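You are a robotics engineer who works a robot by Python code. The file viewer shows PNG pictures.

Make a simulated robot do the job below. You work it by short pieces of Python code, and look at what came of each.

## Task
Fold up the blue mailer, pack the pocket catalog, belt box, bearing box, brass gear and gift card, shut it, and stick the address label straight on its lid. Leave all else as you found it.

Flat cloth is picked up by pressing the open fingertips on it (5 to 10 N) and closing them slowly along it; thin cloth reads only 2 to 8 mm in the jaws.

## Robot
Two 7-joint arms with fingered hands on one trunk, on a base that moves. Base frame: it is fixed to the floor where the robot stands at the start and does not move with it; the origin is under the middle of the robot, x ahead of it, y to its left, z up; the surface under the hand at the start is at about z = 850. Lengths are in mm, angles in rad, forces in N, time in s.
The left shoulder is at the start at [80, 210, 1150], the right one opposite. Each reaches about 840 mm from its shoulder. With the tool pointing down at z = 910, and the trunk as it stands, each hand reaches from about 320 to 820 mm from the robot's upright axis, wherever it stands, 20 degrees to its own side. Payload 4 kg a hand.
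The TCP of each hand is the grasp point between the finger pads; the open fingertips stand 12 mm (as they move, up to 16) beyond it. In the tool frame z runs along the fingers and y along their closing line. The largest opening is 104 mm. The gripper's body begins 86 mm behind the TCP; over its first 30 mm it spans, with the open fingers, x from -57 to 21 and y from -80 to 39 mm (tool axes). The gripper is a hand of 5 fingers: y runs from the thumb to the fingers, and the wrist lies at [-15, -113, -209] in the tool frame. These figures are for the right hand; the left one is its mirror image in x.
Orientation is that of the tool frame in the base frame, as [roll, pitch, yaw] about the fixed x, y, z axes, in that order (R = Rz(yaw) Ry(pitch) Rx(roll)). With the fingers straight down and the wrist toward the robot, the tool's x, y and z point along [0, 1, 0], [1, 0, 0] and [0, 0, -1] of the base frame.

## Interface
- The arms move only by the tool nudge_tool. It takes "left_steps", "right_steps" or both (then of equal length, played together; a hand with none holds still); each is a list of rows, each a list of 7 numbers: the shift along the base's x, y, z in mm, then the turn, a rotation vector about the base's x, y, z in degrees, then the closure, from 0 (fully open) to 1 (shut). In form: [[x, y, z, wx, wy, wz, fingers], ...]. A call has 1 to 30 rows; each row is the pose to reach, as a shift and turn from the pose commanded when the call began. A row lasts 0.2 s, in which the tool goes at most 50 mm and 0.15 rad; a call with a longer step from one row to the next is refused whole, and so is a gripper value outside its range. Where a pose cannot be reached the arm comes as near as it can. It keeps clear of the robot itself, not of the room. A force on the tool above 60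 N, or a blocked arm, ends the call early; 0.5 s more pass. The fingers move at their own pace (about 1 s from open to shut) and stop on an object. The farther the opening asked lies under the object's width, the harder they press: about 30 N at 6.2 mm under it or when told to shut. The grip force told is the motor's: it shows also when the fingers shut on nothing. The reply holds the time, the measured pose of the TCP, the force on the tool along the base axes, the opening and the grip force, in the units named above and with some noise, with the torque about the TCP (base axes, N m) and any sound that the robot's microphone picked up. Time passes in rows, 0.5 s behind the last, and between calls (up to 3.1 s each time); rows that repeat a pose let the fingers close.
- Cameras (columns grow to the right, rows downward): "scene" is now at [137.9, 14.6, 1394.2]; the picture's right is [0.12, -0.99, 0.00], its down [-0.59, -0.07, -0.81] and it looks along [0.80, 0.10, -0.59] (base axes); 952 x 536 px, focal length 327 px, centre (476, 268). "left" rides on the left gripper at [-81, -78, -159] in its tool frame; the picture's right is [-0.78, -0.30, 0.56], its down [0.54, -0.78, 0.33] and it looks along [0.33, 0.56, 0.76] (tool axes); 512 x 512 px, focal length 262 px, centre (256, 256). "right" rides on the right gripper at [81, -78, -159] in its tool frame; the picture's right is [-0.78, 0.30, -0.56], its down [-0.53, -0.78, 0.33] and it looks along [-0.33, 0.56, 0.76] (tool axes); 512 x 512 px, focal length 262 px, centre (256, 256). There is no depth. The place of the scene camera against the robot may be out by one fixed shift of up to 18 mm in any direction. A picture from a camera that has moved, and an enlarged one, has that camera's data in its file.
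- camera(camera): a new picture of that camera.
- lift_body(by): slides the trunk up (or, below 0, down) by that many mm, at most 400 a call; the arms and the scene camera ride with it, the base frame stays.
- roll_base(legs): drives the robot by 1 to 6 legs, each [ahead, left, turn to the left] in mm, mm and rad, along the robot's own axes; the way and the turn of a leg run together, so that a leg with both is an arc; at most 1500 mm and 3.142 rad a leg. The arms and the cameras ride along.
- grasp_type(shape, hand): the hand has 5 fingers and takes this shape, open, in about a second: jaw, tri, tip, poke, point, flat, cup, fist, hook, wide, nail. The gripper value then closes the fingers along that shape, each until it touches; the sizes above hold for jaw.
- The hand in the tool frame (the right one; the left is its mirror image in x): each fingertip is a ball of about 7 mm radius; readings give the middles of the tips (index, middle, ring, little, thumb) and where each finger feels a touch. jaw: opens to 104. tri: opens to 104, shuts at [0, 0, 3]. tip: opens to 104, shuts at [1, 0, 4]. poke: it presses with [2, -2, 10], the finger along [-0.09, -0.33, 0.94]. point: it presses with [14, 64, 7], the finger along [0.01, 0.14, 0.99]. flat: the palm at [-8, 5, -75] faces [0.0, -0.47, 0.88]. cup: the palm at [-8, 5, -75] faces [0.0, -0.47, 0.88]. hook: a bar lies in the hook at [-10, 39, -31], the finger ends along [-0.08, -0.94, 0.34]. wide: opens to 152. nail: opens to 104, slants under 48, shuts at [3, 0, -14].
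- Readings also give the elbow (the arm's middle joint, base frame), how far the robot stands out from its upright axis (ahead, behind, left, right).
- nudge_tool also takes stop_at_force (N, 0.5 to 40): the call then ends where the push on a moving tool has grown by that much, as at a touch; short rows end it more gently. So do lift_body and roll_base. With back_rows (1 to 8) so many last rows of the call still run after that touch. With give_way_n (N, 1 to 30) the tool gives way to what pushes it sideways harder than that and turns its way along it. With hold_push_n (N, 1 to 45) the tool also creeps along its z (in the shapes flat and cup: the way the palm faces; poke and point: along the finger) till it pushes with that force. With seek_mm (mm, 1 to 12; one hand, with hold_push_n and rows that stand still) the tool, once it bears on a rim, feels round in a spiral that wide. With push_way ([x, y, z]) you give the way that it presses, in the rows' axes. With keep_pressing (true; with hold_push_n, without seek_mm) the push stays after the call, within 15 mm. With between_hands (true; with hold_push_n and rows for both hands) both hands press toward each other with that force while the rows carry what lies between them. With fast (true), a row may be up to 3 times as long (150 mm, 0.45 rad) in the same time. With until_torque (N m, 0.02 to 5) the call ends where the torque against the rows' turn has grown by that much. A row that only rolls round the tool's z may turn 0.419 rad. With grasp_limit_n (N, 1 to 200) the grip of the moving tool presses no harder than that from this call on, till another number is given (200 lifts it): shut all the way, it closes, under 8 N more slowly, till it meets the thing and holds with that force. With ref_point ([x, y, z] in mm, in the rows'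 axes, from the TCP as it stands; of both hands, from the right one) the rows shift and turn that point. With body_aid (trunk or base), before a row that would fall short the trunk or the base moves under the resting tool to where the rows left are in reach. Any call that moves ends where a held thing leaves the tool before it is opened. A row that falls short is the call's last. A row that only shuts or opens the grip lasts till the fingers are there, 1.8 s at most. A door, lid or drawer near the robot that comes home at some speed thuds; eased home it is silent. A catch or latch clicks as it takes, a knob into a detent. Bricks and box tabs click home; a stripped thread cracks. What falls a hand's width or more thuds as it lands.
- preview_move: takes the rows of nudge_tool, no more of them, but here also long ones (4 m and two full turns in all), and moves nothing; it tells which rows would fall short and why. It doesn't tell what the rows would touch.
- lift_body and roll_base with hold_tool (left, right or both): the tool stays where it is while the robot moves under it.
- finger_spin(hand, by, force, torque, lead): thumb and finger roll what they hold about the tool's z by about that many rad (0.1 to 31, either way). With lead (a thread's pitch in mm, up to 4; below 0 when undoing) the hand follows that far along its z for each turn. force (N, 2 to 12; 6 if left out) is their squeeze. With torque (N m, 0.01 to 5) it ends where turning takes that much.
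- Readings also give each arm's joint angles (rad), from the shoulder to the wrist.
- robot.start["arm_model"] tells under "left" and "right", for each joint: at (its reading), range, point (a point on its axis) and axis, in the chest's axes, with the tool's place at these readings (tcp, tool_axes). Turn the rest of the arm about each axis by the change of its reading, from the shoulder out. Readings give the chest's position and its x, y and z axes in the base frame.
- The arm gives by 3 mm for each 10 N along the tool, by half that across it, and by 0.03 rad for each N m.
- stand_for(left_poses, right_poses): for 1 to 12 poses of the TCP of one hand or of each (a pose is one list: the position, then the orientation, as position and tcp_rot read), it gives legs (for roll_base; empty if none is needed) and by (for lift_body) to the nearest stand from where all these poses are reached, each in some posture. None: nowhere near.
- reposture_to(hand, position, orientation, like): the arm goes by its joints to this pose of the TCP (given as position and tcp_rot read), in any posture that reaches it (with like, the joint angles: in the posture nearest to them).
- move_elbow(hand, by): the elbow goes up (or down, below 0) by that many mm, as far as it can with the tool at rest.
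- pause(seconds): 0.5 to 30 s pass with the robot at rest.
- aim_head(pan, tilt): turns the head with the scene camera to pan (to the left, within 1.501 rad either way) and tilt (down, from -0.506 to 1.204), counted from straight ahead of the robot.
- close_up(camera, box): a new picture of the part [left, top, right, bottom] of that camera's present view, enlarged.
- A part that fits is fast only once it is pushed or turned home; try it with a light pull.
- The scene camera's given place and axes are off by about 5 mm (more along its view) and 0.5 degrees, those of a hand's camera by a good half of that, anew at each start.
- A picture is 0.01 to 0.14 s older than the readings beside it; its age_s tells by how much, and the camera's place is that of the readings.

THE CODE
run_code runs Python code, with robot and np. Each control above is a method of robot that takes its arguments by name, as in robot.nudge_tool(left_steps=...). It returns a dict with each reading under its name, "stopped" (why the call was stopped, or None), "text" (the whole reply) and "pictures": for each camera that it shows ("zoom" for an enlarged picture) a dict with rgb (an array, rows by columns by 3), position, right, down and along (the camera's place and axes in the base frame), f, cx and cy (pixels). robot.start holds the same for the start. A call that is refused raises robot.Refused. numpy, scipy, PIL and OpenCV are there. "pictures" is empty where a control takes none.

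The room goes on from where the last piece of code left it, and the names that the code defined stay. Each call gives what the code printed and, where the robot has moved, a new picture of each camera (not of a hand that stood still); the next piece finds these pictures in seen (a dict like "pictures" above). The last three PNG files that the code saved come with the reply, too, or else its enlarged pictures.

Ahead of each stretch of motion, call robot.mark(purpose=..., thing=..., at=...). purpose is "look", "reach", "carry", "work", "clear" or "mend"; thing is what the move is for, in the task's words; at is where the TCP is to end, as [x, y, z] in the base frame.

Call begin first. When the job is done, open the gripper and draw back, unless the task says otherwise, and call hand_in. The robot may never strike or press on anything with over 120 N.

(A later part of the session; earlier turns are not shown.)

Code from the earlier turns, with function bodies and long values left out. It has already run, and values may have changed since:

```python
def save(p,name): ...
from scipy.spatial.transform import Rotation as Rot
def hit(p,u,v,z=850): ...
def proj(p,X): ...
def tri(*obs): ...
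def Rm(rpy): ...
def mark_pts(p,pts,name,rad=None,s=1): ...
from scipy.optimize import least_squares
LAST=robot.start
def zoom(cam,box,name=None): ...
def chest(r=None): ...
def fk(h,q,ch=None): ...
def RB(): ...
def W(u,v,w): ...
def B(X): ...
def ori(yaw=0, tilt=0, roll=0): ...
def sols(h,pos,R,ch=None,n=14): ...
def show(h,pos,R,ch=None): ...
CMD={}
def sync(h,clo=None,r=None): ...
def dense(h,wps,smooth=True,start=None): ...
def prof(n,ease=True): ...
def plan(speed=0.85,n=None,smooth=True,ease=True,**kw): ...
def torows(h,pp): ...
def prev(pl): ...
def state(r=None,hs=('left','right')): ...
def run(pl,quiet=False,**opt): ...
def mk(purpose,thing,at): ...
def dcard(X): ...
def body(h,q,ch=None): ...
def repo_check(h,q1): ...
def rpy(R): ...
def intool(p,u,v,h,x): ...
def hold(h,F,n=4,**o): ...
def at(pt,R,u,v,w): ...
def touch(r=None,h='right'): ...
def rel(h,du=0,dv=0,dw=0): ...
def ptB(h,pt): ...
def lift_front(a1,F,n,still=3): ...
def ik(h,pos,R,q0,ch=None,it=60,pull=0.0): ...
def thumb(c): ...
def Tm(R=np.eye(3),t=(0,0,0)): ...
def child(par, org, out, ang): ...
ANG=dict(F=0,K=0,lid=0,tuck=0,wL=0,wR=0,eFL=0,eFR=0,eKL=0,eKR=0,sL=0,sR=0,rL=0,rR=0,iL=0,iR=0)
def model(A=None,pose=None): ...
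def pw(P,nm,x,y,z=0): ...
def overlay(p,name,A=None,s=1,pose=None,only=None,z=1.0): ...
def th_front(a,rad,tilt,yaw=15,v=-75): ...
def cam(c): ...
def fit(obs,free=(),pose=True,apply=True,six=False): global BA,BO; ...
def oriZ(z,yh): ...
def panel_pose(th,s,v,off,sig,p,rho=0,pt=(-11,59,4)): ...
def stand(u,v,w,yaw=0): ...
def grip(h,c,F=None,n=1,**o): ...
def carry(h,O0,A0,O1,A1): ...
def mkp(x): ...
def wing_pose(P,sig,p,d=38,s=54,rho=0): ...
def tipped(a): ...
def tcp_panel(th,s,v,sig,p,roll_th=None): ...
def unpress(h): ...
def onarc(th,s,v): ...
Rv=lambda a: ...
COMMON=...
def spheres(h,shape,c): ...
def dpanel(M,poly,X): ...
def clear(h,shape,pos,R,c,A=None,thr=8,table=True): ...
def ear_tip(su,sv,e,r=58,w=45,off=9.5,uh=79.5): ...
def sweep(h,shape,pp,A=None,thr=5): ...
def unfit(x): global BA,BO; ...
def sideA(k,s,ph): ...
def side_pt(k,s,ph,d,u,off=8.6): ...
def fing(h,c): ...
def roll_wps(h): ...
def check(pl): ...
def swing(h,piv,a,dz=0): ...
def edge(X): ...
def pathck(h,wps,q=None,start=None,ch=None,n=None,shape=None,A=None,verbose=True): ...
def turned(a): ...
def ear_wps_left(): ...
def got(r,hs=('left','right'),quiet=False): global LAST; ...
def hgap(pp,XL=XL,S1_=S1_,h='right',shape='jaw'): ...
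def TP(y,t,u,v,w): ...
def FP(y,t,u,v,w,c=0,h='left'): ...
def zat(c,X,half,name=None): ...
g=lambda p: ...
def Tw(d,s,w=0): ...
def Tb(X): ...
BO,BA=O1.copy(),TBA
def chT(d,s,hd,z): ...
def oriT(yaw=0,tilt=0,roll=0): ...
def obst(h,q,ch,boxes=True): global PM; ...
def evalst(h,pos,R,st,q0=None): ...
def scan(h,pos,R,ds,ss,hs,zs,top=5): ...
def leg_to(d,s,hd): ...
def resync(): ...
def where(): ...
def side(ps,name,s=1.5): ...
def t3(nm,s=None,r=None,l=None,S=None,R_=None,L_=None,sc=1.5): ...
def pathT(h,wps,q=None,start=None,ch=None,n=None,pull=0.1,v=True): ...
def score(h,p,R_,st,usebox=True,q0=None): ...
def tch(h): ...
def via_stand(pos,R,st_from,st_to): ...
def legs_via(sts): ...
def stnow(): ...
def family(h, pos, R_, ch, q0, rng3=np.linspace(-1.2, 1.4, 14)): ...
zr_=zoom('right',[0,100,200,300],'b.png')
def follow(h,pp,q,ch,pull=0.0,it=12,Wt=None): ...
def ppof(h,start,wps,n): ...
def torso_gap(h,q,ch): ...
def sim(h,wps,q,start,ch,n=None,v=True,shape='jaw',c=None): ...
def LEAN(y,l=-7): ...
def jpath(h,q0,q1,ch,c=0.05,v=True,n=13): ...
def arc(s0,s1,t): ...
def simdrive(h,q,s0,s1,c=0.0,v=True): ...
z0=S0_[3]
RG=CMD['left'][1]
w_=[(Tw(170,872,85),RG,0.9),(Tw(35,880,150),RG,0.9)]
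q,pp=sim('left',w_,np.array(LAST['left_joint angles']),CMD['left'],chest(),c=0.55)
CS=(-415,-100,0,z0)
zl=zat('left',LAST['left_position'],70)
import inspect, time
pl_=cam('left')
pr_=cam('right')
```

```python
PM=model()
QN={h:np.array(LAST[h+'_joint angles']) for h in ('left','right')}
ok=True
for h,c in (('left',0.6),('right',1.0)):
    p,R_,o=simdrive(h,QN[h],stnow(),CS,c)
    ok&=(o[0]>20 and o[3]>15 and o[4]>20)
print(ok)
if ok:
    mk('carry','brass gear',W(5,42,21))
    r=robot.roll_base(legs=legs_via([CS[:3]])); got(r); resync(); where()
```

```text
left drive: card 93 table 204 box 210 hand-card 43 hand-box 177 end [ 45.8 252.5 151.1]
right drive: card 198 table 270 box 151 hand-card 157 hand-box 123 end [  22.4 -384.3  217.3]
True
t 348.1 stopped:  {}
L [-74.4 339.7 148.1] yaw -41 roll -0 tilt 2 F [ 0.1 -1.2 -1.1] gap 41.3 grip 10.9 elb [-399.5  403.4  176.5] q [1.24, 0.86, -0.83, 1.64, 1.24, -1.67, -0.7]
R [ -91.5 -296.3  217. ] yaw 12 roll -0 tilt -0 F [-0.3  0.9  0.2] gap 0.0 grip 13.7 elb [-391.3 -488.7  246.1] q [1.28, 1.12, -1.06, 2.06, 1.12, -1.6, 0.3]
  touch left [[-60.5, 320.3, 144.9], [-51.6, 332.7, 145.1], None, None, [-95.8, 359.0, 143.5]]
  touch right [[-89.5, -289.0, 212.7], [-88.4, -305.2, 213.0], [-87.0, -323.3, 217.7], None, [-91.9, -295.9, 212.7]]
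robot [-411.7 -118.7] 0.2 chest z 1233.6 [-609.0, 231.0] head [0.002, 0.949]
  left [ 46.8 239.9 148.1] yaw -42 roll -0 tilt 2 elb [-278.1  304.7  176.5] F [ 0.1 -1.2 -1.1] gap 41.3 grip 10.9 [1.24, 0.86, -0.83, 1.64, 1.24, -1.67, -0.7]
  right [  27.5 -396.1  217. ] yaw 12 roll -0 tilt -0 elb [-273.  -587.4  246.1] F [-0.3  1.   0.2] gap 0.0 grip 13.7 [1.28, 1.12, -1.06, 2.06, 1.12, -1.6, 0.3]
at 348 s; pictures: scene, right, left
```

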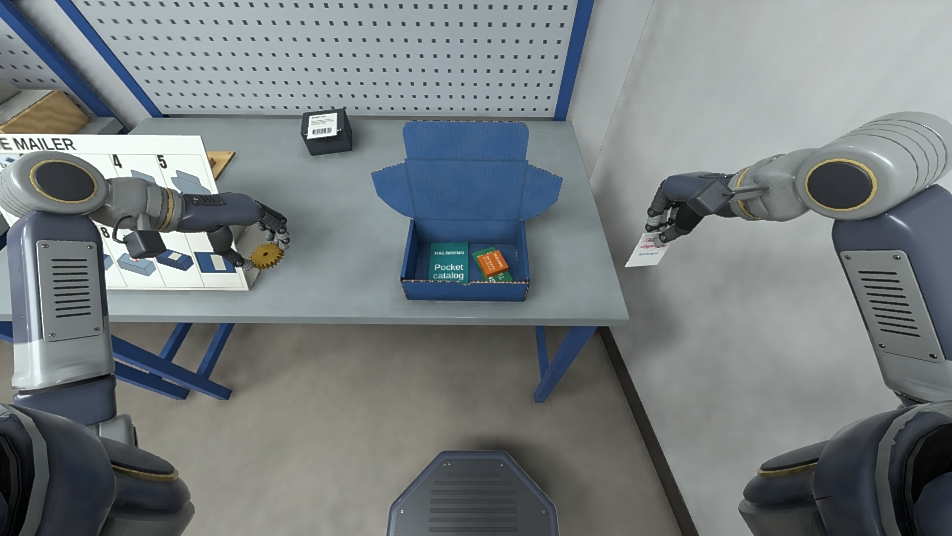

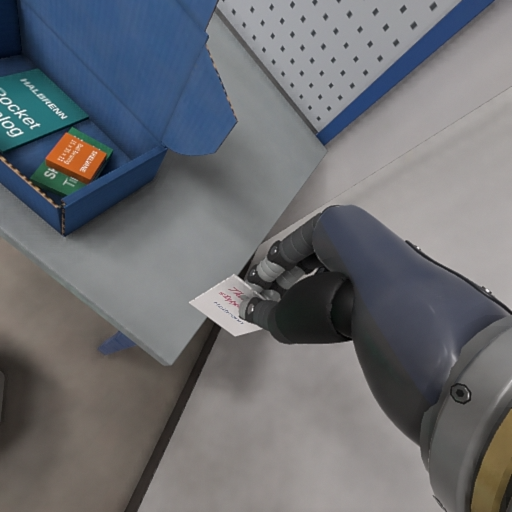

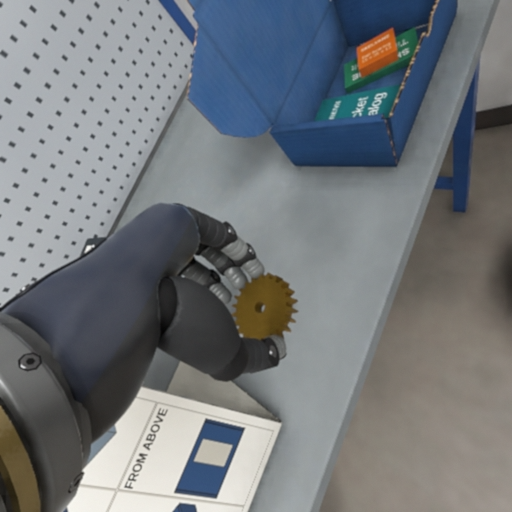

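```python
z=zat('scene',W(20,0,90),110); overlay(z,'ov.png',only=('F','K','lid','tuck','wL','wR','rL','rR','base'))
print(COMMON)
ch=chest()
QN={h:np.array(LAST[h+'_joint angles']) for h in ('left','right')}
for yw in (-30,-45,-60,-75,-90):
    R=ori(yw,1.5)
    print('yaw',yw)
    q,pp=sim('left',[(W(-20,170,165),ori((yw-41)/2,1.5)),(W(0,55,130),R),(W(3,42,80),R),(W(3,42,21),R)],QN['left'],CMD['left'],ch,c=0.5)
    for c in (0.55,0.3): print('  ',c,clear('left','jaw',W(3,42,21),R,c,thr=15)[:6])
```

```text
{'palm1': (-12, 20, -78, 20), 'palm2': (-38, 16, -82, 19), 'palm3': (6, 24, -76, 15), 'palm4': (-15, -15, -98, 27), 'neck': (-15, -45, -118, 30), 'collar': (-15, -62, -141, 36), 'hous': (-15, -90, -178, 45), 'wrist': (-15, -113, -209, 55), 'tbase': (5, -24, -86, 17), 'cam': (81, -78, -159, 27), 'boom': (45, -80, -160, 12)}
yaw -30
left card 122 table 74 box 25 margin 0.35 torso 74 at [0, 12, 12, 0, 12] / 13 hand-card 110 err 0.0 [0.56, 0.68, -1.19, 1.55, 0.53, -1.13, 0.17] elb [-187.7  207.7  145.8]
   0.55 [(4, 'lPIP', 'K'), (6, 'ttip', 'base'), (8, 'itip', 'base'), (8, 'mtip', 'base'), (9, 'ttip', 'TABLE'), (10, 'lPIP', 'lid')]
   0.3 [(-1, 'lPIP', 'K'), (2, 'lDIP', 'K'), (4, 'lPIP', 'lid'), (6, 'rPIP', 'K'), (6, 'ttip', 'base'), (7, 'lpr', 'K')]
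yaw -45
left card 122 table 74 box 25 margin 0.35 torso 76 at [0, 12, 12, 0, 12] / 13 hand-card 110 err 0.0 [0.57, 0.71, -1.14, 1.47, 0.78, -1.11, -0.2] elb [-182.1  212.2  151.5]
   0.55 [(3, 'lPIP', 'K'), (6, 'ttip', 'base'), (7, 'lpr', 'K'), (8, 'itip', 'base'), (8, 'lpr', 'lid'), (8, 'mtip', 'base')]
   0.3 [(-2, 'lPIP', 'K'), (1, 'lDIP', 'K'), (4, 'lPIP', 'lid'), (5, 'lpr', 'K'), (6, 'lpr', 'lid'), (6, 'ltip', 'K')]
yaw -60
left card 121 table 74 box 26 margin 0.35 torso 78 at [0, 12, 12, 0, 12] / 13 hand-card 111 err 0.0 [0.54, 0.77, -1.09, 1.36, 1.01, -1.16, -0.56] elb [-168.4  213.1  161.3]
   0.55 [(5, 'lPIP', 'K'), (6, 'ttip', 'base'), (8, 'itip', 'base'), (8, 'mtip', 'base'), (9, 'lpr', 'K'), (9, 'ttip', 'TABLE')]
   0.3 [(2, 'lPIP', 'K'), (5, 'lDIP', 'K'), (6, 'ttip', 'base'), (7, 'lPIP', 'lid'), (7, 'lpr', 'K'), (8, 'lpr', 'lid')]
yaw -75
left card 121 table 74 box 23 margin 0.35 torso 79 at [0, 12, 12, 0, 12] / 13 hand-card 111 err 0.0 [0.48, 0.84, -1.05, 1.22, 1.21, -1.24, -0.88] elb [-148.8  209.3  175.1]
   0.55 [(6, 'ttip', 'base'), (8, 'itip', 'base'), (8, 'mtip', 'base'), (9, 'ttip', 'TABLE'), (11, 'itip', 'TABLE'), (11, 'mtip', 'TABLE')]
   0.3 [(6, 'ttip', 'base'), (9, 'itip', 'base'), (9, 'mtip', 'base'), (9, 'ttip', 'TABLE'), (11, 'lPIP', 'K'), (12, 'itip', 'TABLE')]
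yaw -90
left card 122 table 74 box -1 margin 0.34 torso 80 at [0, 12, 12, 0, 12] / 13 hand-card 113 err 0.0 [0.4, 0.92, -1.02, 1.06, 1.36, -1.36, -1.18] elb [-125.6  200.   192.7]
   0.55 [(6, 'ttip', 'base'), (8, 'itip', 'base'), (8, 'mtip', 'base'), (9, 'ttip', 'TABLE'), (11, 'itip', 'TABLE'), (11, 'mtip', 'TABLE')]
   0.3 [(6, 'ttip', 'base'), (9, 'itip', 'base'), (9, 'mtip', 'base'), (9, 'ttip', 'TABLE'), (11, 'wrist', 'wL'), (12, 'itip', 'TABLE')]
at 348 s; pictures: ov.png
```

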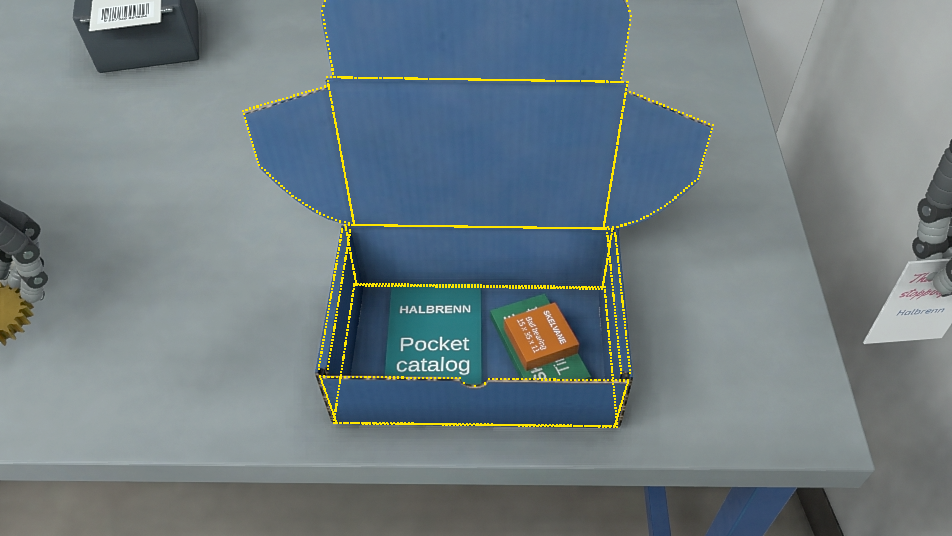

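```python
R=ori(-65,1.5)
wps=[(W(-22,130,140),ori(-56,1.5)),(W(-3,46,100),R),(W(-2,43,60),R),(W(-2,43,28),R)]
q,pp=sim('left',wps,QN['left'],CMD['left'],ch,c=0.5)
sweep('left','jaw',[(p,R_,0.45) for p,R_,c in pp],thr=6)
mk('carry','brass gear',W(-2,43,21))
r=run(plan(left=wps,speed=0.7))
r=run(plan(left=[(W(-2,43,17),R)],n=6,ease=False),stop_at_force=2.5)
z=zat('scene',W(0,20,30),60,'z.png')
```

```text
left card 122 table 81 box 30 margin 0.35 torso 79 at [0, 11, 11, 0, 11] / 12 hand-card 112 err 0.0 [0.53, 0.79, -1.07, 1.36, 1.08, -1.2, -0.65] elb [-164.8  214.4  164.8]
t 351.2 stopped:  {}
L [-2.3 43.9 30. ] yaw -65 roll 0 tilt 1 F [-0.7 -0.4 -0.3] gap 41.2 grip 10.5 elb [-288.5  312.6  161.8] q [0.54, 0.78, -1.07, 1.38, 1.06, -1.22, -0.65]
R [ -92.5 -299.2  216.4] yaw 12 roll -0 tilt -0 F [-0.6  0.2 -1.2] gap 0.0 grip 13.6 elb [-389.5 -485.3  243.6] q [1.28, 1.12, -1.06, 2.07, 1.12, -1.6, 0.3]
  touch left [[3.3, 20.9, 24.4], [16.9, 27.1, 25.4], None, None, [-13.3, 70.7, 25.6]]
  touch right [[-90.9, -291.3, 212.7], [-89.3, -308.9, 213.3], [-88.8, -325.0, 217.1], None, [-92.9, -299.2, 213.7]]
t 352.9 stopped: stopped in row 6 (left hand): the force on the tool changed by as much as was asked; the commanded pose now lies on the row's line, as far along as the tool got {}
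L [-1.5 40.9 23.4] yaw -65 roll 0 tilt 1 F [-0.2  0.3 -0.7] gap 41.2 grip 10.4 elb [-290.1  311.3  160.5] q [0.53, 0.77, -1.07, 1.37, 1.05, -1.2, -0.65]
R [ -92.5 -299.2  216.3] yaw 12 roll -0 tilt -0 F [-0.5 -0.6  0.5] gap 0.0 grip 14.2 elb [-390.4 -487.6  244.9] q [1.28, 1.12, -1.06, 2.07, 1.12, -1.6, 0.3]
  touch left [[3.9, 17.5, 18.7], [17.5, 24.6, 18.8], None, None, [-12.9, 67.2, 18.7]]
  touch right [[-90.4, -291.6, 212.2], [-89.5, -308.7, 213.4], [-88.8, -325.8, 218.0], None, [-91.7, -299.1, 213.8]]
at 353 s; pictures: scene, left, z.png
```

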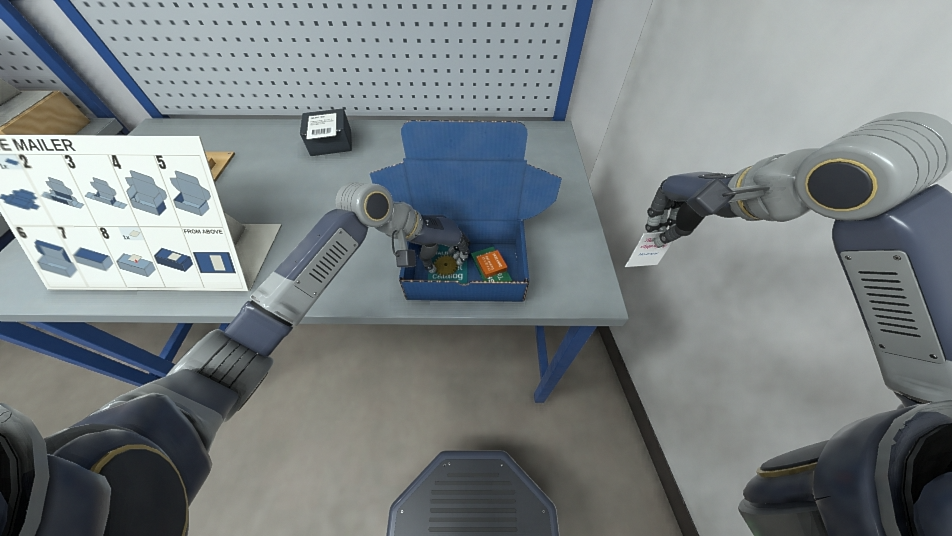

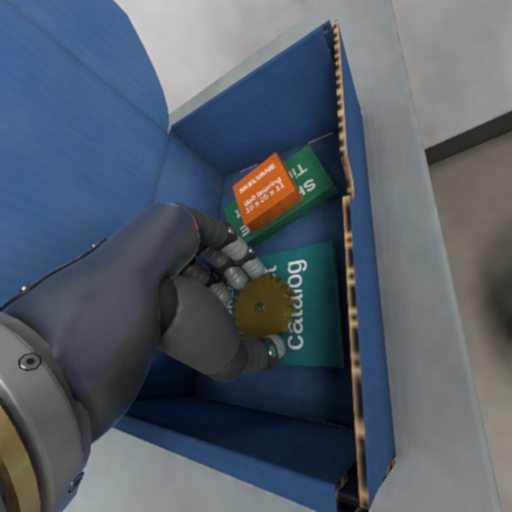

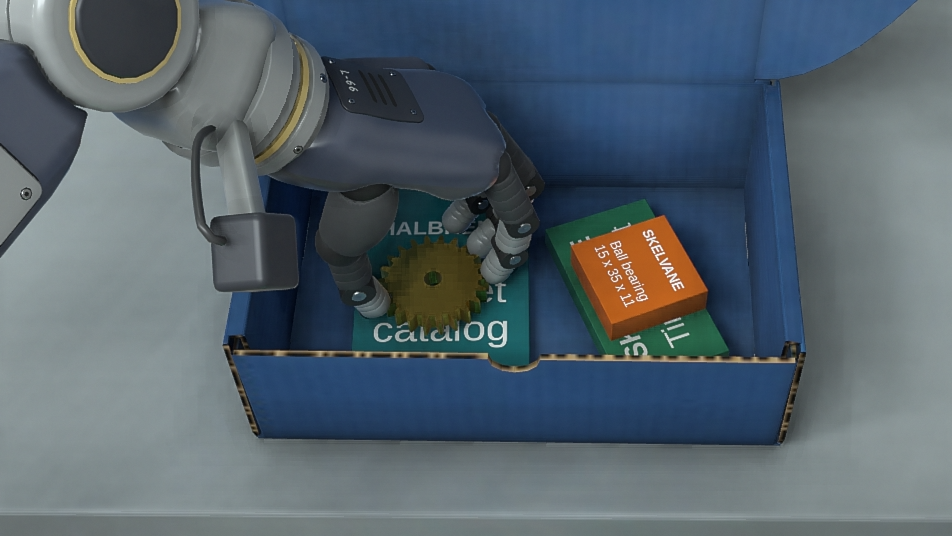

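```python
mk('clear','brass gear',rel('left',0,0,-1.5))
r=run({'left':[(rel('left',0,0,-1.5),CMD['left'][1],0.9),(rel('left',0,0,-1.5),CMD['left'][1],0.54)]})
Xc=np.array(LAST['right_position'])+[0,0,-30]
zr_=zat('right',Xc,70,'zr.png'); zs_=zat('scene',Xc,40,'zs.png')
z=zat('scene',W(0,20,30),60,'z.png')
```

```text
t 354.3 stopped:  {}
L [-2.7 42.  22.5] yaw -65 roll 0 tilt 1 F [ 0.1  0.3 -0.3] gap 71.4 grip 0.1 elb [-291.5  311.2  161.3] q [0.54, 0.76, -1.07, 1.37, 1.05, -1.2, -0.66]
R [ -92.5 -299.2  216.4] yaw 12 roll -0 tilt -0 F [0.7 0.7 0.7] gap 0.0 grip 14.0 elb [-390.4 -487.6  244.9] q [1.28, 1.12, -1.06, 2.07, 1.12, -1.6, 0.3]
  touch right [[-91.0, -291.3, 212.7], [-90.4, -309.3, 212.2], [-88.8, -325.6, 217.9], None, [-92.1, -299.3, 213.2]]
at 354 s; pictures: scene, left, zr.png, zs.png, z.png
```

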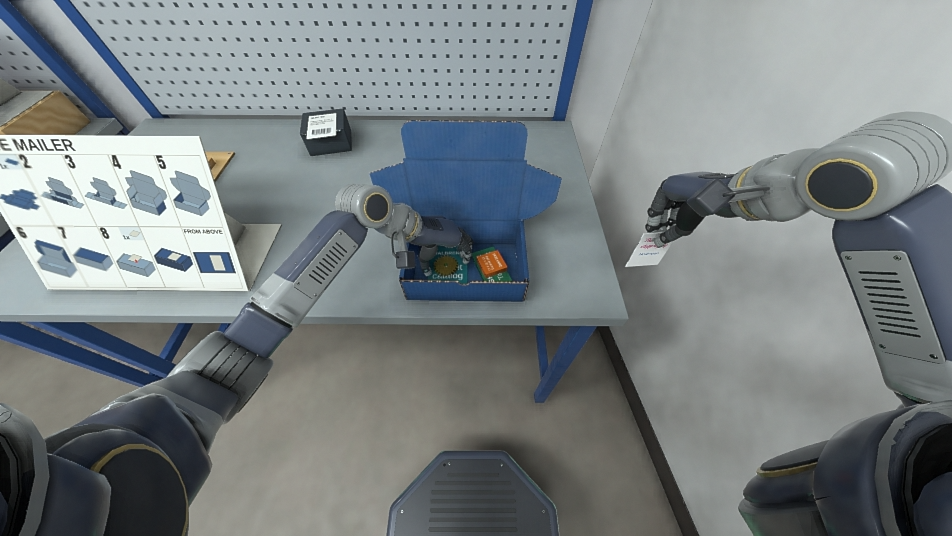

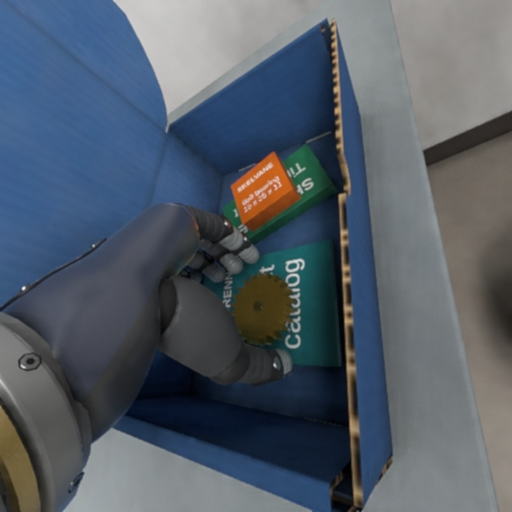

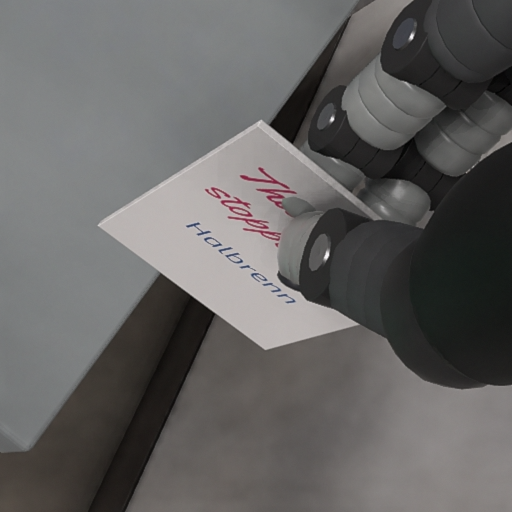

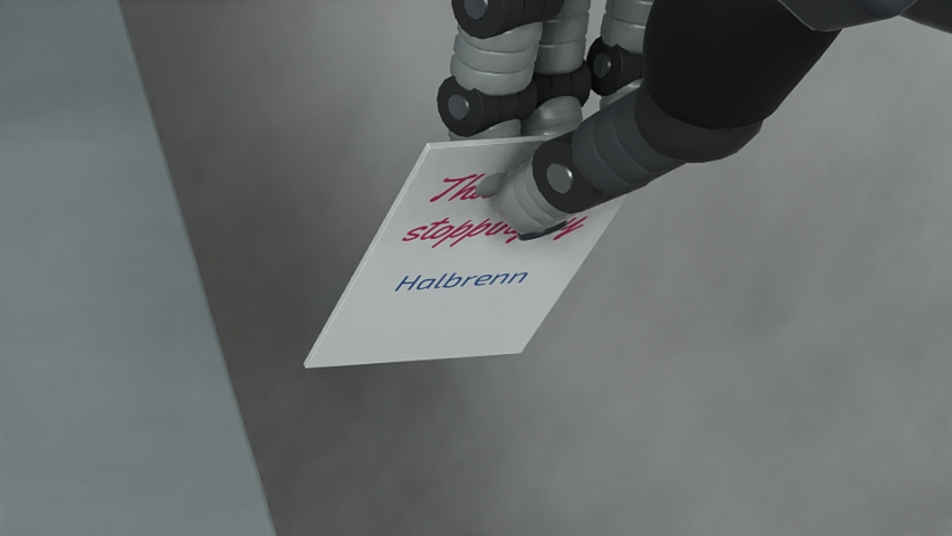

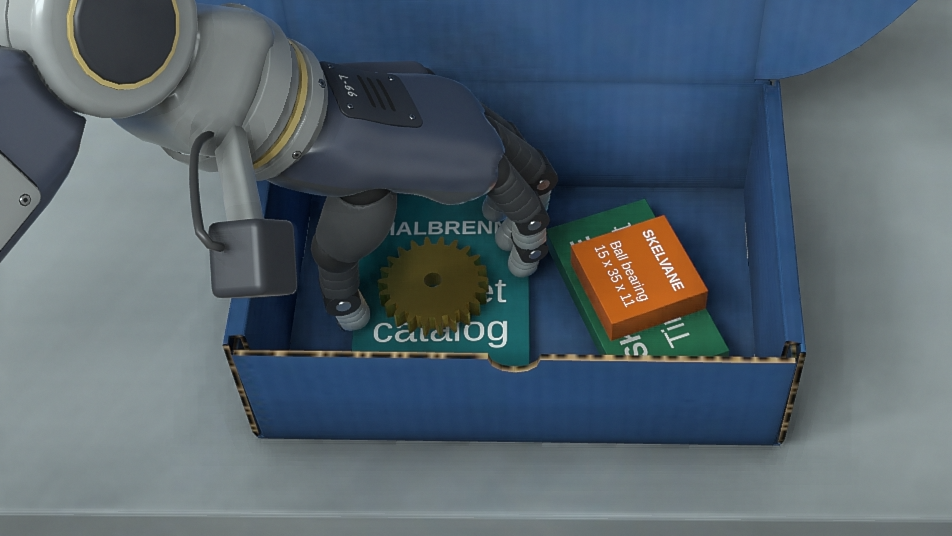

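```python
pR=np.array(LAST['right_position']); RR=Rm(LAST['right_tcp_rot'])
ob={'TL':((260,122),(428,144)),'BL':((97,224),(305,367)),'BR':((265,350),(521,353))}
CC={}
for k,(a,b) in ob.items():
    X,res=tri((zr_,*a),(zs_,*b)); CC[k]=(X-pR)@RR; print(k,CC[k],res)
CC['TR']=CC['TL']+CC['BR']-CC['BL']
print(np.linalg.norm(CC['TL']-CC['BL']),np.linalg.norm(CC['BR']-CC['BL']))
print('gear',B(hit(z,432,277,850+20)))
for yw,tl,ro in ((0,-15,0),(0,-20,0),(0,-10,0),(10,-15,0),(20,-15,0),(10,-15,-8),(10,-15,8)):
    R=ori(yw,tl,ro); print(yw,tl,ro,{k:np.round(RB().T@R@v).tolist() for k,v in CC.items()})
```

```text
TL [26.5  8.6 -9.1] [1.5 1.5]
BL [27.4  3.2 67. ] [1.4 1.4]
BR [-24.7  -6.   62.6] [1.3 1.3]
76.37122539055504 53.10985174659392
gear [ 2.8 43.6 20. ]
0 -15 0 {'TL': [11.0, 26.0, 7.0], 'BL': [-14.0, 27.0, -66.0], 'BR': [-22.0, -25.0, -59.0], 'TR': [3.0, -26.0, 13.0]}
0 -20 0 {'TL': [11.0, 26.0, 6.0], 'BL': [-20.0, 27.0, -64.0], 'BR': [-27.0, -25.0, -57.0], 'TR': [4.0, -26.0, 13.0]}
0 -10 0 {'TL': [10.0, 26.0, 8.0], 'BL': [-8.0, 27.0, -67.0], 'BR': [-17.0, -25.0, -61.0], 'TR': [2.0, -26.0, 14.0]}
10 -15 0 {'TL': [6.0, 28.0, 7.0], 'BL': [-19.0, 25.0, -66.0], 'BR': [-17.0, -28.0, -59.0], 'TR': [7.0, -25.0, 13.0]}
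20 -15 0 {'TL': [1.0, 29.0, 7.0], 'BL': [-23.0, 21.0, -66.0], 'BR': [-12.0, -31.0, -59.0], 'TR': [11.0, -23.0, 13.0]}
10 -15 -8 {'TL': [6.0, 29.0, 3.0], 'BL': [-17.0, 15.0, -69.0], 'BR': [-16.0, -36.0, -55.0], 'TR': [7.0, -23.0, 17.0]}
10 -15 8 {'TL': [6.0, 27.0, 10.0], 'BL': [-20.0, 33.0, -61.0], 'BR': [-19.0, -20.0, -62.0], 'TR': [8.0, -26.0, 10.0]}
at 354 s; pictures: none, as the robot has not moved
```

```python
def cardfit(obs,pR,RR,L=85,Wd=55):
    loc={'TL':(Wd/2,0,0),'BL':(Wd/2,0,L),'BR':(-Wd/2,0,L),'TR':(-Wd/2,0,0)}
    cams=list({id(o[0]):o[0] for o in obs}.values())
    def f(x):
        Rc=Rot.from_rotvec(x[:3]).as_matrix(); r=[]
        for p,k,u,v in obs:
            i=[id(c) for c in cams].index(id(p))
            X=pR+RR@(x[3:6]+Rc@np.array(loc[k])); zz=(X-p['position'])@p['along']
            r+=list((proj(p,X)-[u,v])*zz/p['f']+x[6+2*i:8+2*i])
        return np.r_[r,(np.array([0,0,4])-x[3:6])@Rc[:,1]*0.7,x[6:]*0.15]
    out=[]
    for a in (0.0,0.4,-0.3):
        s=least_squares(f,np.r_[a,0,0,0,5,-10,np.zeros(2*len(cams))]); x=s.x; Rc=Rot.from_rotvec(x[:3]).as_matrix()
        C={k:x[3:6]+Rc@np.array(v) for k,v in loc.items()}
        print(round(s.cost,2),np.degrees(x[:3]).round(),x[6:].round(1),{k:v.round().tolist() for k,v in C.items()}); out.append((s.cost,C))
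    return min(out,key=lambda o:o[0])[1]
obs=[(zr_,k,*a) for k,(a,b) in ob.items()]+[(zs_,k,*b) for k,(a,b) in ob.items()]
CC=cardfit(obs,pR,RR)
for yw,tl,ro in ((0,-15,0),(0,-20,0),(0,-10,0),(10,-15,0),(20,-15,0),(10,-15,-8),(10,-15,8)):
    R=ori(yw,tl,ro); print(yw,tl,ro,{k:np.round(RB().T@R@v).tolist() for k,v in CC.items()})
```

```text
1.67 [ 0. -3.  9.] [ 0.6  0.8 -0.6 -2.5] {'TL': [30.0, 5.0, -13.0], 'BL': [26.0, 4.0, 72.0], 'BR': [-28.0, -4.0, 69.0], 'TR': [-25.0, -4.0, -16.0]}
1.67 [ 0. -3.  9.] [ 0.6  0.8 -0.6 -2.5] {'TL': [30.0, 5.0, -13.0], 'BL': [26.0, 4.0, 72.0], 'BR': [-28.0, -4.0, 69.0], 'TR': [-25.0, -4.0, -16.0]}
1.67 [ 0. -3.  9.] [ 0.6  0.8 -0.6 -2.5] {'TL': [30.0, 5.0, -13.0], 'BL': [26.0, 4.0, 72.0], 'BR': [-28.0, -4.0, 69.0], 'TR': [-25.0, -4.0, -16.0]}
0 -15 0 {'TL': [8.0, 30.0, 11.0], 'BL': [-15.0, 26.0, -70.0], 'BR': [-22.0, -28.0, -66.0], 'TR': [0.0, -25.0, 16.0]}
0 -20 0 {'TL': [9.0, 30.0, 11.0], 'BL': [-21.0, 26.0, -69.0], 'BR': [-28.0, -28.0, -64.0], 'TR': [2.0, -25.0, 16.0]}
0 -10 0 {'TL': [7.0, 30.0, 12.0], 'BL': [-8.0, 26.0, -71.0], 'BR': [-16.0, -28.0, -68.0], 'TR': [-1.0, -25.0, 16.0]}
10 -15 0 {'TL': [3.0, 31.0, 11.0], 'BL': [-19.0, 23.0, -70.0], 'BR': [-17.0, -32.0, -66.0], 'TR': [5.0, -24.0, 16.0]}
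20 -15 0 {'TL': [-3.0, 31.0, 11.0], 'BL': [-23.0, 20.0, -70.0], 'BR': [-11.0, -34.0, -66.0], 'TR': [9.0, -23.0, 16.0]}
10 -15 -8 {'TL': [2.0, 32.0, 7.0], 'BL': [-17.0, 13.0, -73.0], 'BR': [-15.0, -40.0, -61.0], 'TR': [4.0, -22.0, 19.0]}
10 -15 8 {'TL': [3.0, 29.0, 15.0], 'BL': [-21.0, 33.0, -66.0], 'BR': [-18.0, -22.0, -69.0], 'TR': [5.0, -26.0, 12.0]}
at 354 s; pictures: none, as the robot has not moved
```

```python
ch=chest(); QN={h:np.array(LAST[h+'_joint angles']) for h in ('left','right')}
for yw,tl,ro in ((10,-25,0),(20,-25,0),(10,-25,4),(30,-25,4),(10,-20,4)):
    R=ori(yw,tl,ro); mid=(CC['BL']+CC['BR'])/2
    P_=at(mid,R,-42,44,9)
    print(yw,tl,ro,B(P_),{k:np.round(B(P_+R@v)).tolist() for k,v in CC.items()})
    wps=[(W(-40,-110,215),ori(yw,tl/2,ro)),(P_+[0,0,100],R),(P_+[0,0,50],R),(P_,R)]
    q,pp=sim('right',wps,QN['right'],CMD['right'],ch,c=1)
    for c in (1,0.6): print('  ',c,clear('right','jaw',P_,R,c,thr=15)[:6])
```

```text
10 -25 0 [-12.7  50.2  73. ] {'TL': [-8.0, 81.0, 83.0], 'BL': [-43.0, 71.0, 6.0], 'BR': [-41.0, 17.0, 12.0], 'TR': [-5.0, 27.0, 89.0]}
right card 302 table 121 box 18 margin 0.26 torso 68 at [13, 13, 13, 6, 13] / 14 hand-card 324 err 0.0 [-0.05, 1.25, -1.29, 1.02, 1.0, -1.49, 0.85] elb [ -45.7 -330.9  284.6]
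   1 []
   0.6 []
20 -25 0 [-14.3  55.2  73. ] {'TL': [-15.0, 87.0, 83.0], 'BL': [-48.0, 71.0, 6.0], 'BR': [-36.0, 17.0, 12.0], 'TR': [-3.0, 33.0, 89.0]}
right card 305 table 121 box 18 margin 0.32 torso 67 at [13, 13, 13, 6, 13] / 14 hand-card 327 err 0.0 [-0.06, 1.27, -1.31, 1.0, 1.04, -1.45, 0.68] elb [ -44.3 -327.9  288.5]
   1 []
   0.6 [(13, 'lPIP', 'lid'), (14, 'lpr', 'lid')]
10 -25 4 [-12.   45.8  72.9] {'TL': [-7.0, 76.0, 85.0], 'BL': [-44.0, 71.0, 8.0], 'BR': [-40.0, 17.0, 10.0], 'TR': [-4.0, 21.0, 87.0]}
right card 318 table 120 box 16 margin 0.30 torso 71 at [13, 13, 13, 6, 13] / 14 hand-card 340 err 0.0 [0.0, 1.23, -1.27, 1.06, 1.02, -1.45, 0.83] elb [ -49.  -347.1  277. ]
   1 []
   0.6 [(15, 'lPIP', 'lid')]
30 -25 4 [-14.4  56.   72.9] {'TL': [-20.0, 86.0, 85.0], 'BL': [-53.0, 69.0, 8.0], 'BR': [-31.0, 19.0, 10.0], 'TR': [1.0, 35.0, 87.0]}
right card 323 table 120 box 15 margin 0.39 torso 69 at [13, 13, 13, 3, 13] / 14 hand-card 345 err 0.0 [-0.04, 1.26, -1.3, 0.98, 1.13, -1.4, 0.46] elb [ -45.  -335.7  286.8]
   1 [(11, 'palm2', 'lid')]
   0.6 [(10, 'lPIP', 'lid'), (10, 'lpr', 'lid'), (11, 'palm2', 'lid'), (12, 'lPIP', 'K'), (14, 'iPIP', 'iL'), (14, 'iPIP', 'rL')]
10 -20 4 [-17.5  44.7  75.2] {'TL': [-14.0, 75.0, 88.0], 'BL': [-43.0, 71.0, 8.0], 'BR': [-41.0, 17.0, 10.0], 'TR': [-11.0, 20.0, 89.0]}
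right card 327 table 125 box 29 margin 0.32 torso 74 at [13, 13, 13, 6, 13] / 14 hand-card 349 err 0.0 [0.06, 1.2, -1.3, 1.2, 0.93, -1.44, 0.91] elb [ -53.3 -361.9  269.8]
   1 []
   0.6 []
at 354 s; pictures: none, as the robot has not moved
```

```python
def hh(pl,shapes={'left':'jaw','right':'jaw'}):
    o=[]
    n=len(next(iter(pl.values())))
    for i in range(n):
        S_={}
        for h in ('left','right'):
            p,R_,c=pl[h][i] if h in pl else CMD[h]
            s=spheres(h,shapes[h],c)[1]; S_[h]=(p+s[:,:3]@R_.T,s[:,3])
        D=np.linalg.norm(S_['left'][0][:,None]-S_['right'][0][None],axis=2)-S_['left'][1][:,None]-S_['right'][1][None]
        o.append(D.min())
    return np.round(o)
R=ori(10,-22,4); PC=at(mid,R,-41,44,9); print(B(PC))
wr=[(W(-60,-150,215),ori(10,-8,2)),(PC+[0,0,115]+RB()@[-6,-25,0],ori(10,-18,4)),(PC+[0,0,60],R),(PC+[0,0,12],R)]
Rl=CMD['left'][1]
wl=[(W(-4,44,70),Rl),(W(-12,60,125),Rl),(W(-45,170,160),ori(-55,8)),(W(-60,235,165),ori(-50,15))]
pl=plan(left=wl,right=wr,speed=0.75)
print(len(pl['left']),hh(pl))
q,pp=sim('right',wr,QN['right'],CMD['right'],ch,c=1); sweep('right','jaw',pp,thr=12)
q,pp=sim('left',wl,QN['left'],CMD['left'],ch,c=0.3); sweep('left','jaw',[(p,R_,0.35) for p,R_,c in pp],thr=5)
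print([B(p+R_@mid).round().tolist() for p,R_,c in pl['right']])
```

```text
[-14.3  45.2  74.3]
14 [299. 266. 226. 188. 154. 125. 103.  85.  77.  80.  85.  69.  70.  72.]
right card 325 table 135 box 23 margin 0.29 torso 73 at [12, 12, 12, 5, 12] / 13 hand-card 347 err 0.0 [0.03, 1.23, -1.27, 1.15, 0.98, -1.47, 0.88] elb [ -49.6 -355.7  277.3]
left card 180 table 89 box 32 margin 0.45 torso 79 at [9, 0, 0, 9, 0] / 10 hand-card 195 err 0.0 [1.14, 0.71, -0.81, 1.76, 1.32, -1.55, -0.71] elb [-266.5  267.4  149. ]
[[-89.0, -284.0, 146.0], [-86.0, -256.0, 146.0], [-81.0, -221.0, 146.0], [-76.0, -187.0, 146.0], [-70.0, -153.0, 145.0], [-65.0, -117.0, 144.0], [-58.0, -78.0, 141.0], [-52.0, -40.0, 137.0], [-46.0, -7.0, 131.0], [-43.0, 18.0, 123.0], [-41.0, 37.0, 99.0], [-41.0, 44.0, 63.0], [-41.0, 44.0, 35.0], [-41.0, 44.0, 21.0]]
at 354 s; pictures: none, as the robot has not moved
```

```python
mk('carry','gift card',PC)
r=run(pl)
z=zat('scene',W(0,20,40),60,'z.png'); zl=zat('left',W(-20,44,50),110,'zl.png')
pR=np.array(LAST['right_position']); RR=Rm(LAST['right_tcp_rot'])
mark_pts(z,[pR+RR@v for v in CC.values()],'z.png'); mark_pts(zl,[pR+RR@v for v in CC.values()],'zl.png')
```

```text
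t 358.4 stopped:  {}
L [-60.6 235.3 163.2] yaw -50 roll -0 tilt 15 F [ 0.7  0.3 -0.2] gap 71.3 grip 0.1 elb [-390.4  363.8  145.6] q [1.13, 0.7, -0.8, 1.77, 1.31, -1.56, -0.71]
R [-16.9  41.2  87.1] yaw 10 roll 4 tilt -22 F [-0.9 -1.  -0.6] gap 0.0 grip 13.1 elb [-173.8 -262.1  276.7] q [0.06, 1.22, -1.27, 1.19, 0.96, -1.48, 0.89]
  touch right [[-17.4, 49.5, 82.6], [-16.6, 31.2, 83.8], [-12.7, 14.2, 87.5], None, [-18.3, 41.7, 84.7]]
  !! right off by [-2.6 -3.9  0.8]
at 358 s; pictures: scene, right, left, z.png, zl.png
```

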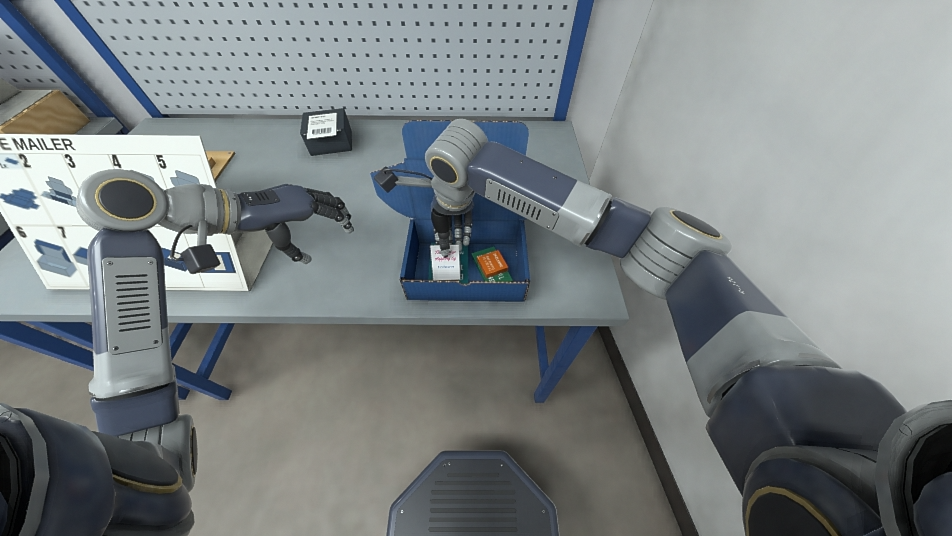

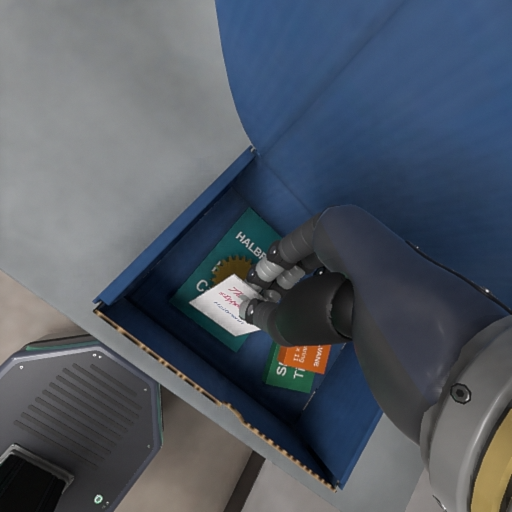

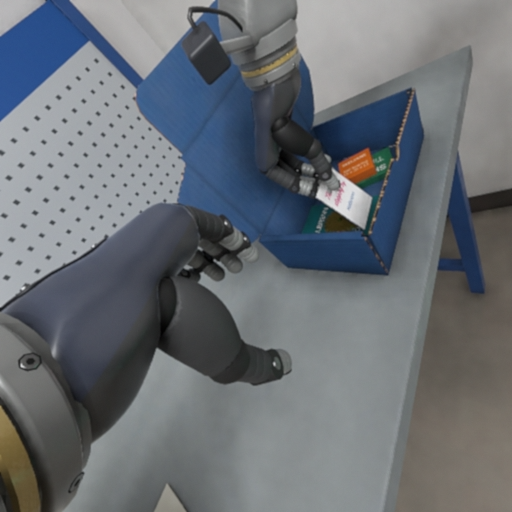

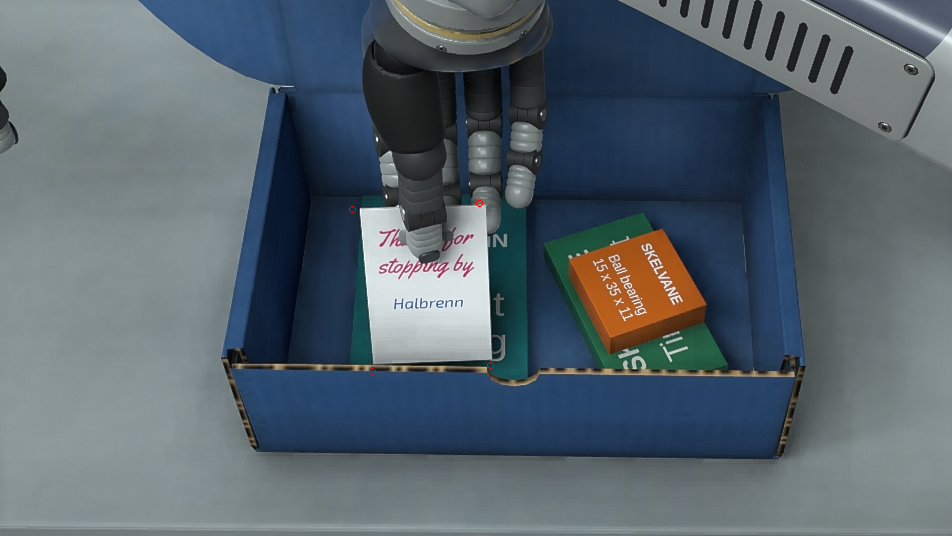

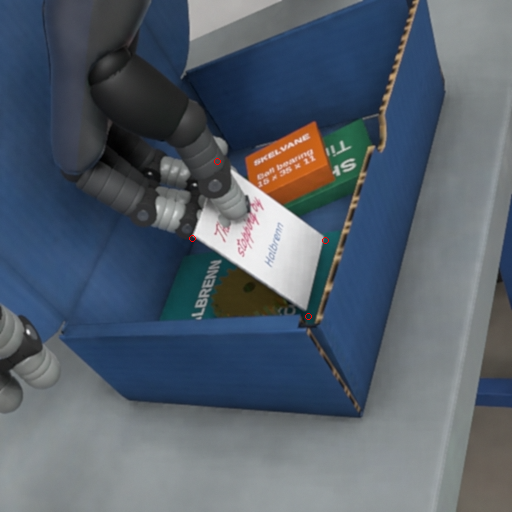

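```python
print(clear('right','jaw',PC+RB()@[3,0,0],R,0.5,thr=20)[:5])
r=run(plan(right=[(PC+RB()@[1,2,-4],R)],n=6,ease=False),stop_at_force=2.5)
z=zat('scene',W(0,20,40),60,'z.png'); zl=zat('left',W(-20,44,50),110,'zl.png')
```

```text
[(12, 'lPIP', 'lid'), (15, 'lpr', 'lid'), (16, 'lPIP', 'K'), (17, 'rPIP', 'lid'), (18, 'rpr', 'lid')]
t 360.3 stopped: stopped in row 6 (right hand): the force on the tool changed by as much as was asked; the commanded pose now lies on the row's line, as far along as the tool got {}
L [-60.6 235.4 163. ] yaw -50 roll -0 tilt 15 F [-0.3 -0.3  0.5] gap 71.3 grip 0.0 elb [-390.4  363.8  145.6] q [1.13, 0.7, -0.8, 1.77, 1.31, -1.56, -0.72]
R [-14.4  44.5  72.1] yaw 10 roll 4 tilt -22 F [0.2 1.  0.4] gap 0.0 grip 13.7 elb [-173.4 -257.   271.9] q [0.05, 1.2, -1.28, 1.16, 0.95, -1.45, 0.88]
  touch right [[-14.8, 52.7, 68.1], [-13.7, 34.6, 68.9], [-11.0, 17.9, 72.6], None, [-15.4, 44.2, 69.8]]
at 360 s; pictures: scene, right, z.png, zl.png
```

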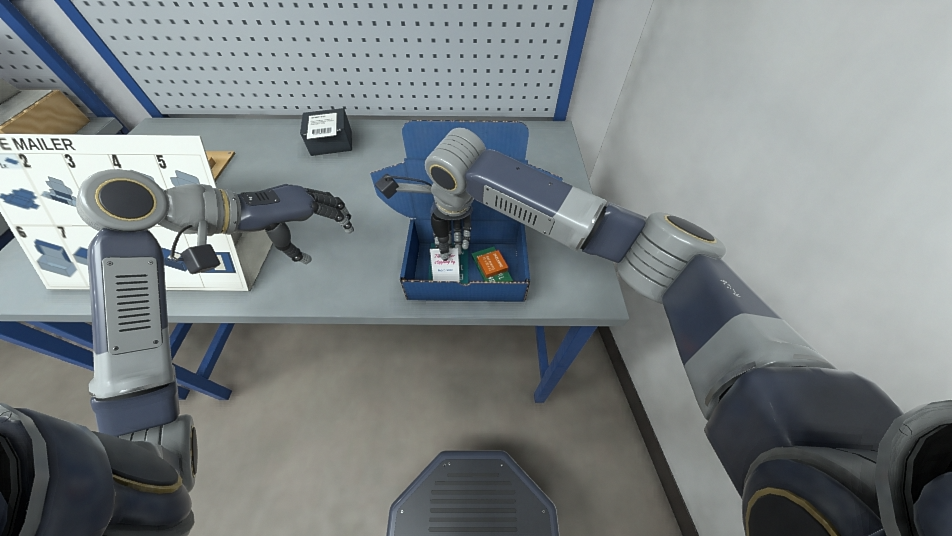

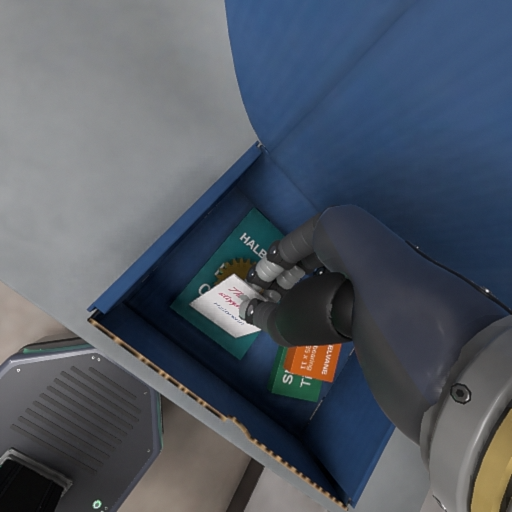

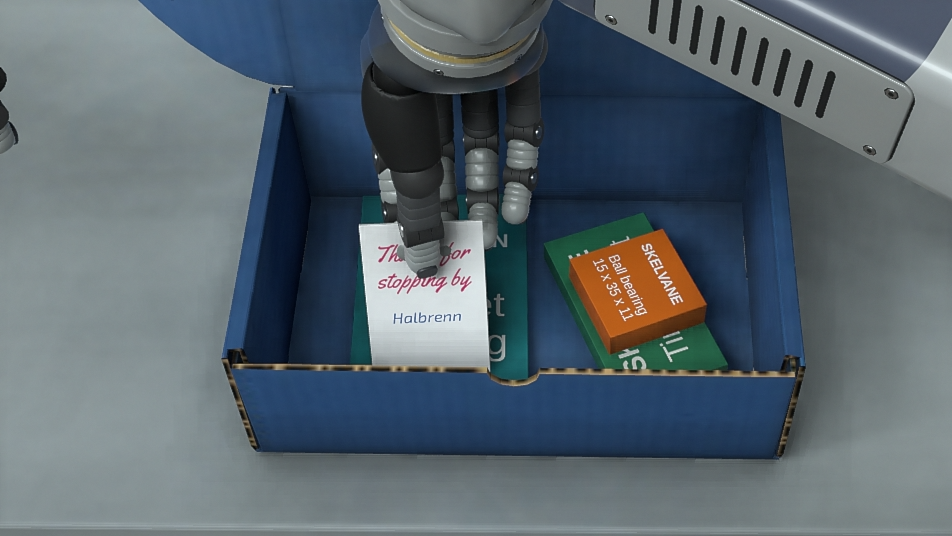

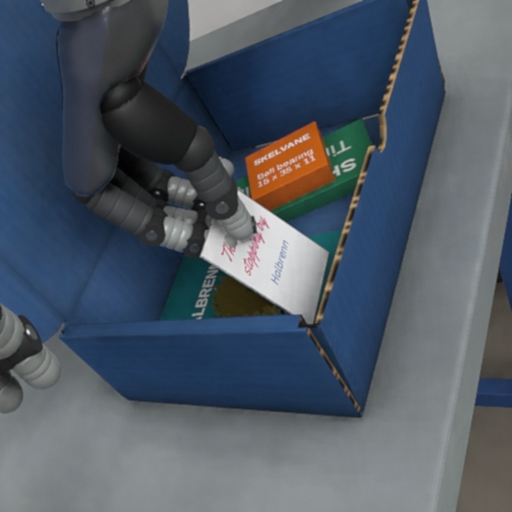

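```python
mk('clear','gift card',rel('right',4,0,2))
r=run({'right':[(rel('right',2,0,1),CMD['right'][1],0.75),(rel('right',4,0,2),CMD['right'][1],0.5),(rel('right',4,0,2),CMD['right'][1],0.5)]})
z=zat('scene',W(0,20,40),60,'z.png'); zl=zat('left',W(-20,44,50),110,'zl.png')
```

```text
t 361.4 stopped:  {}
L [-60.7 235.4 163.1] yaw -50 roll -0 tilt 15 F [-1.   0.1  0.1] gap 71.3 grip 0.0 elb [-390.4  363.8  145.6] q [1.13, 0.7, -0.8, 1.77, 1.31, -1.56, -0.72]
R [-11.2  42.6  74.1] yaw 10 roll 4 tilt -22 F [ 0.7 -0.2  0.2] gap 27.1 grip 0.1 elb [-172.4 -259.9  269. ] q [0.04, 1.2, -1.27, 1.15, 0.95, -1.45, 0.87]
at 362 s; pictures: scene, right, z.png, zl.png
```

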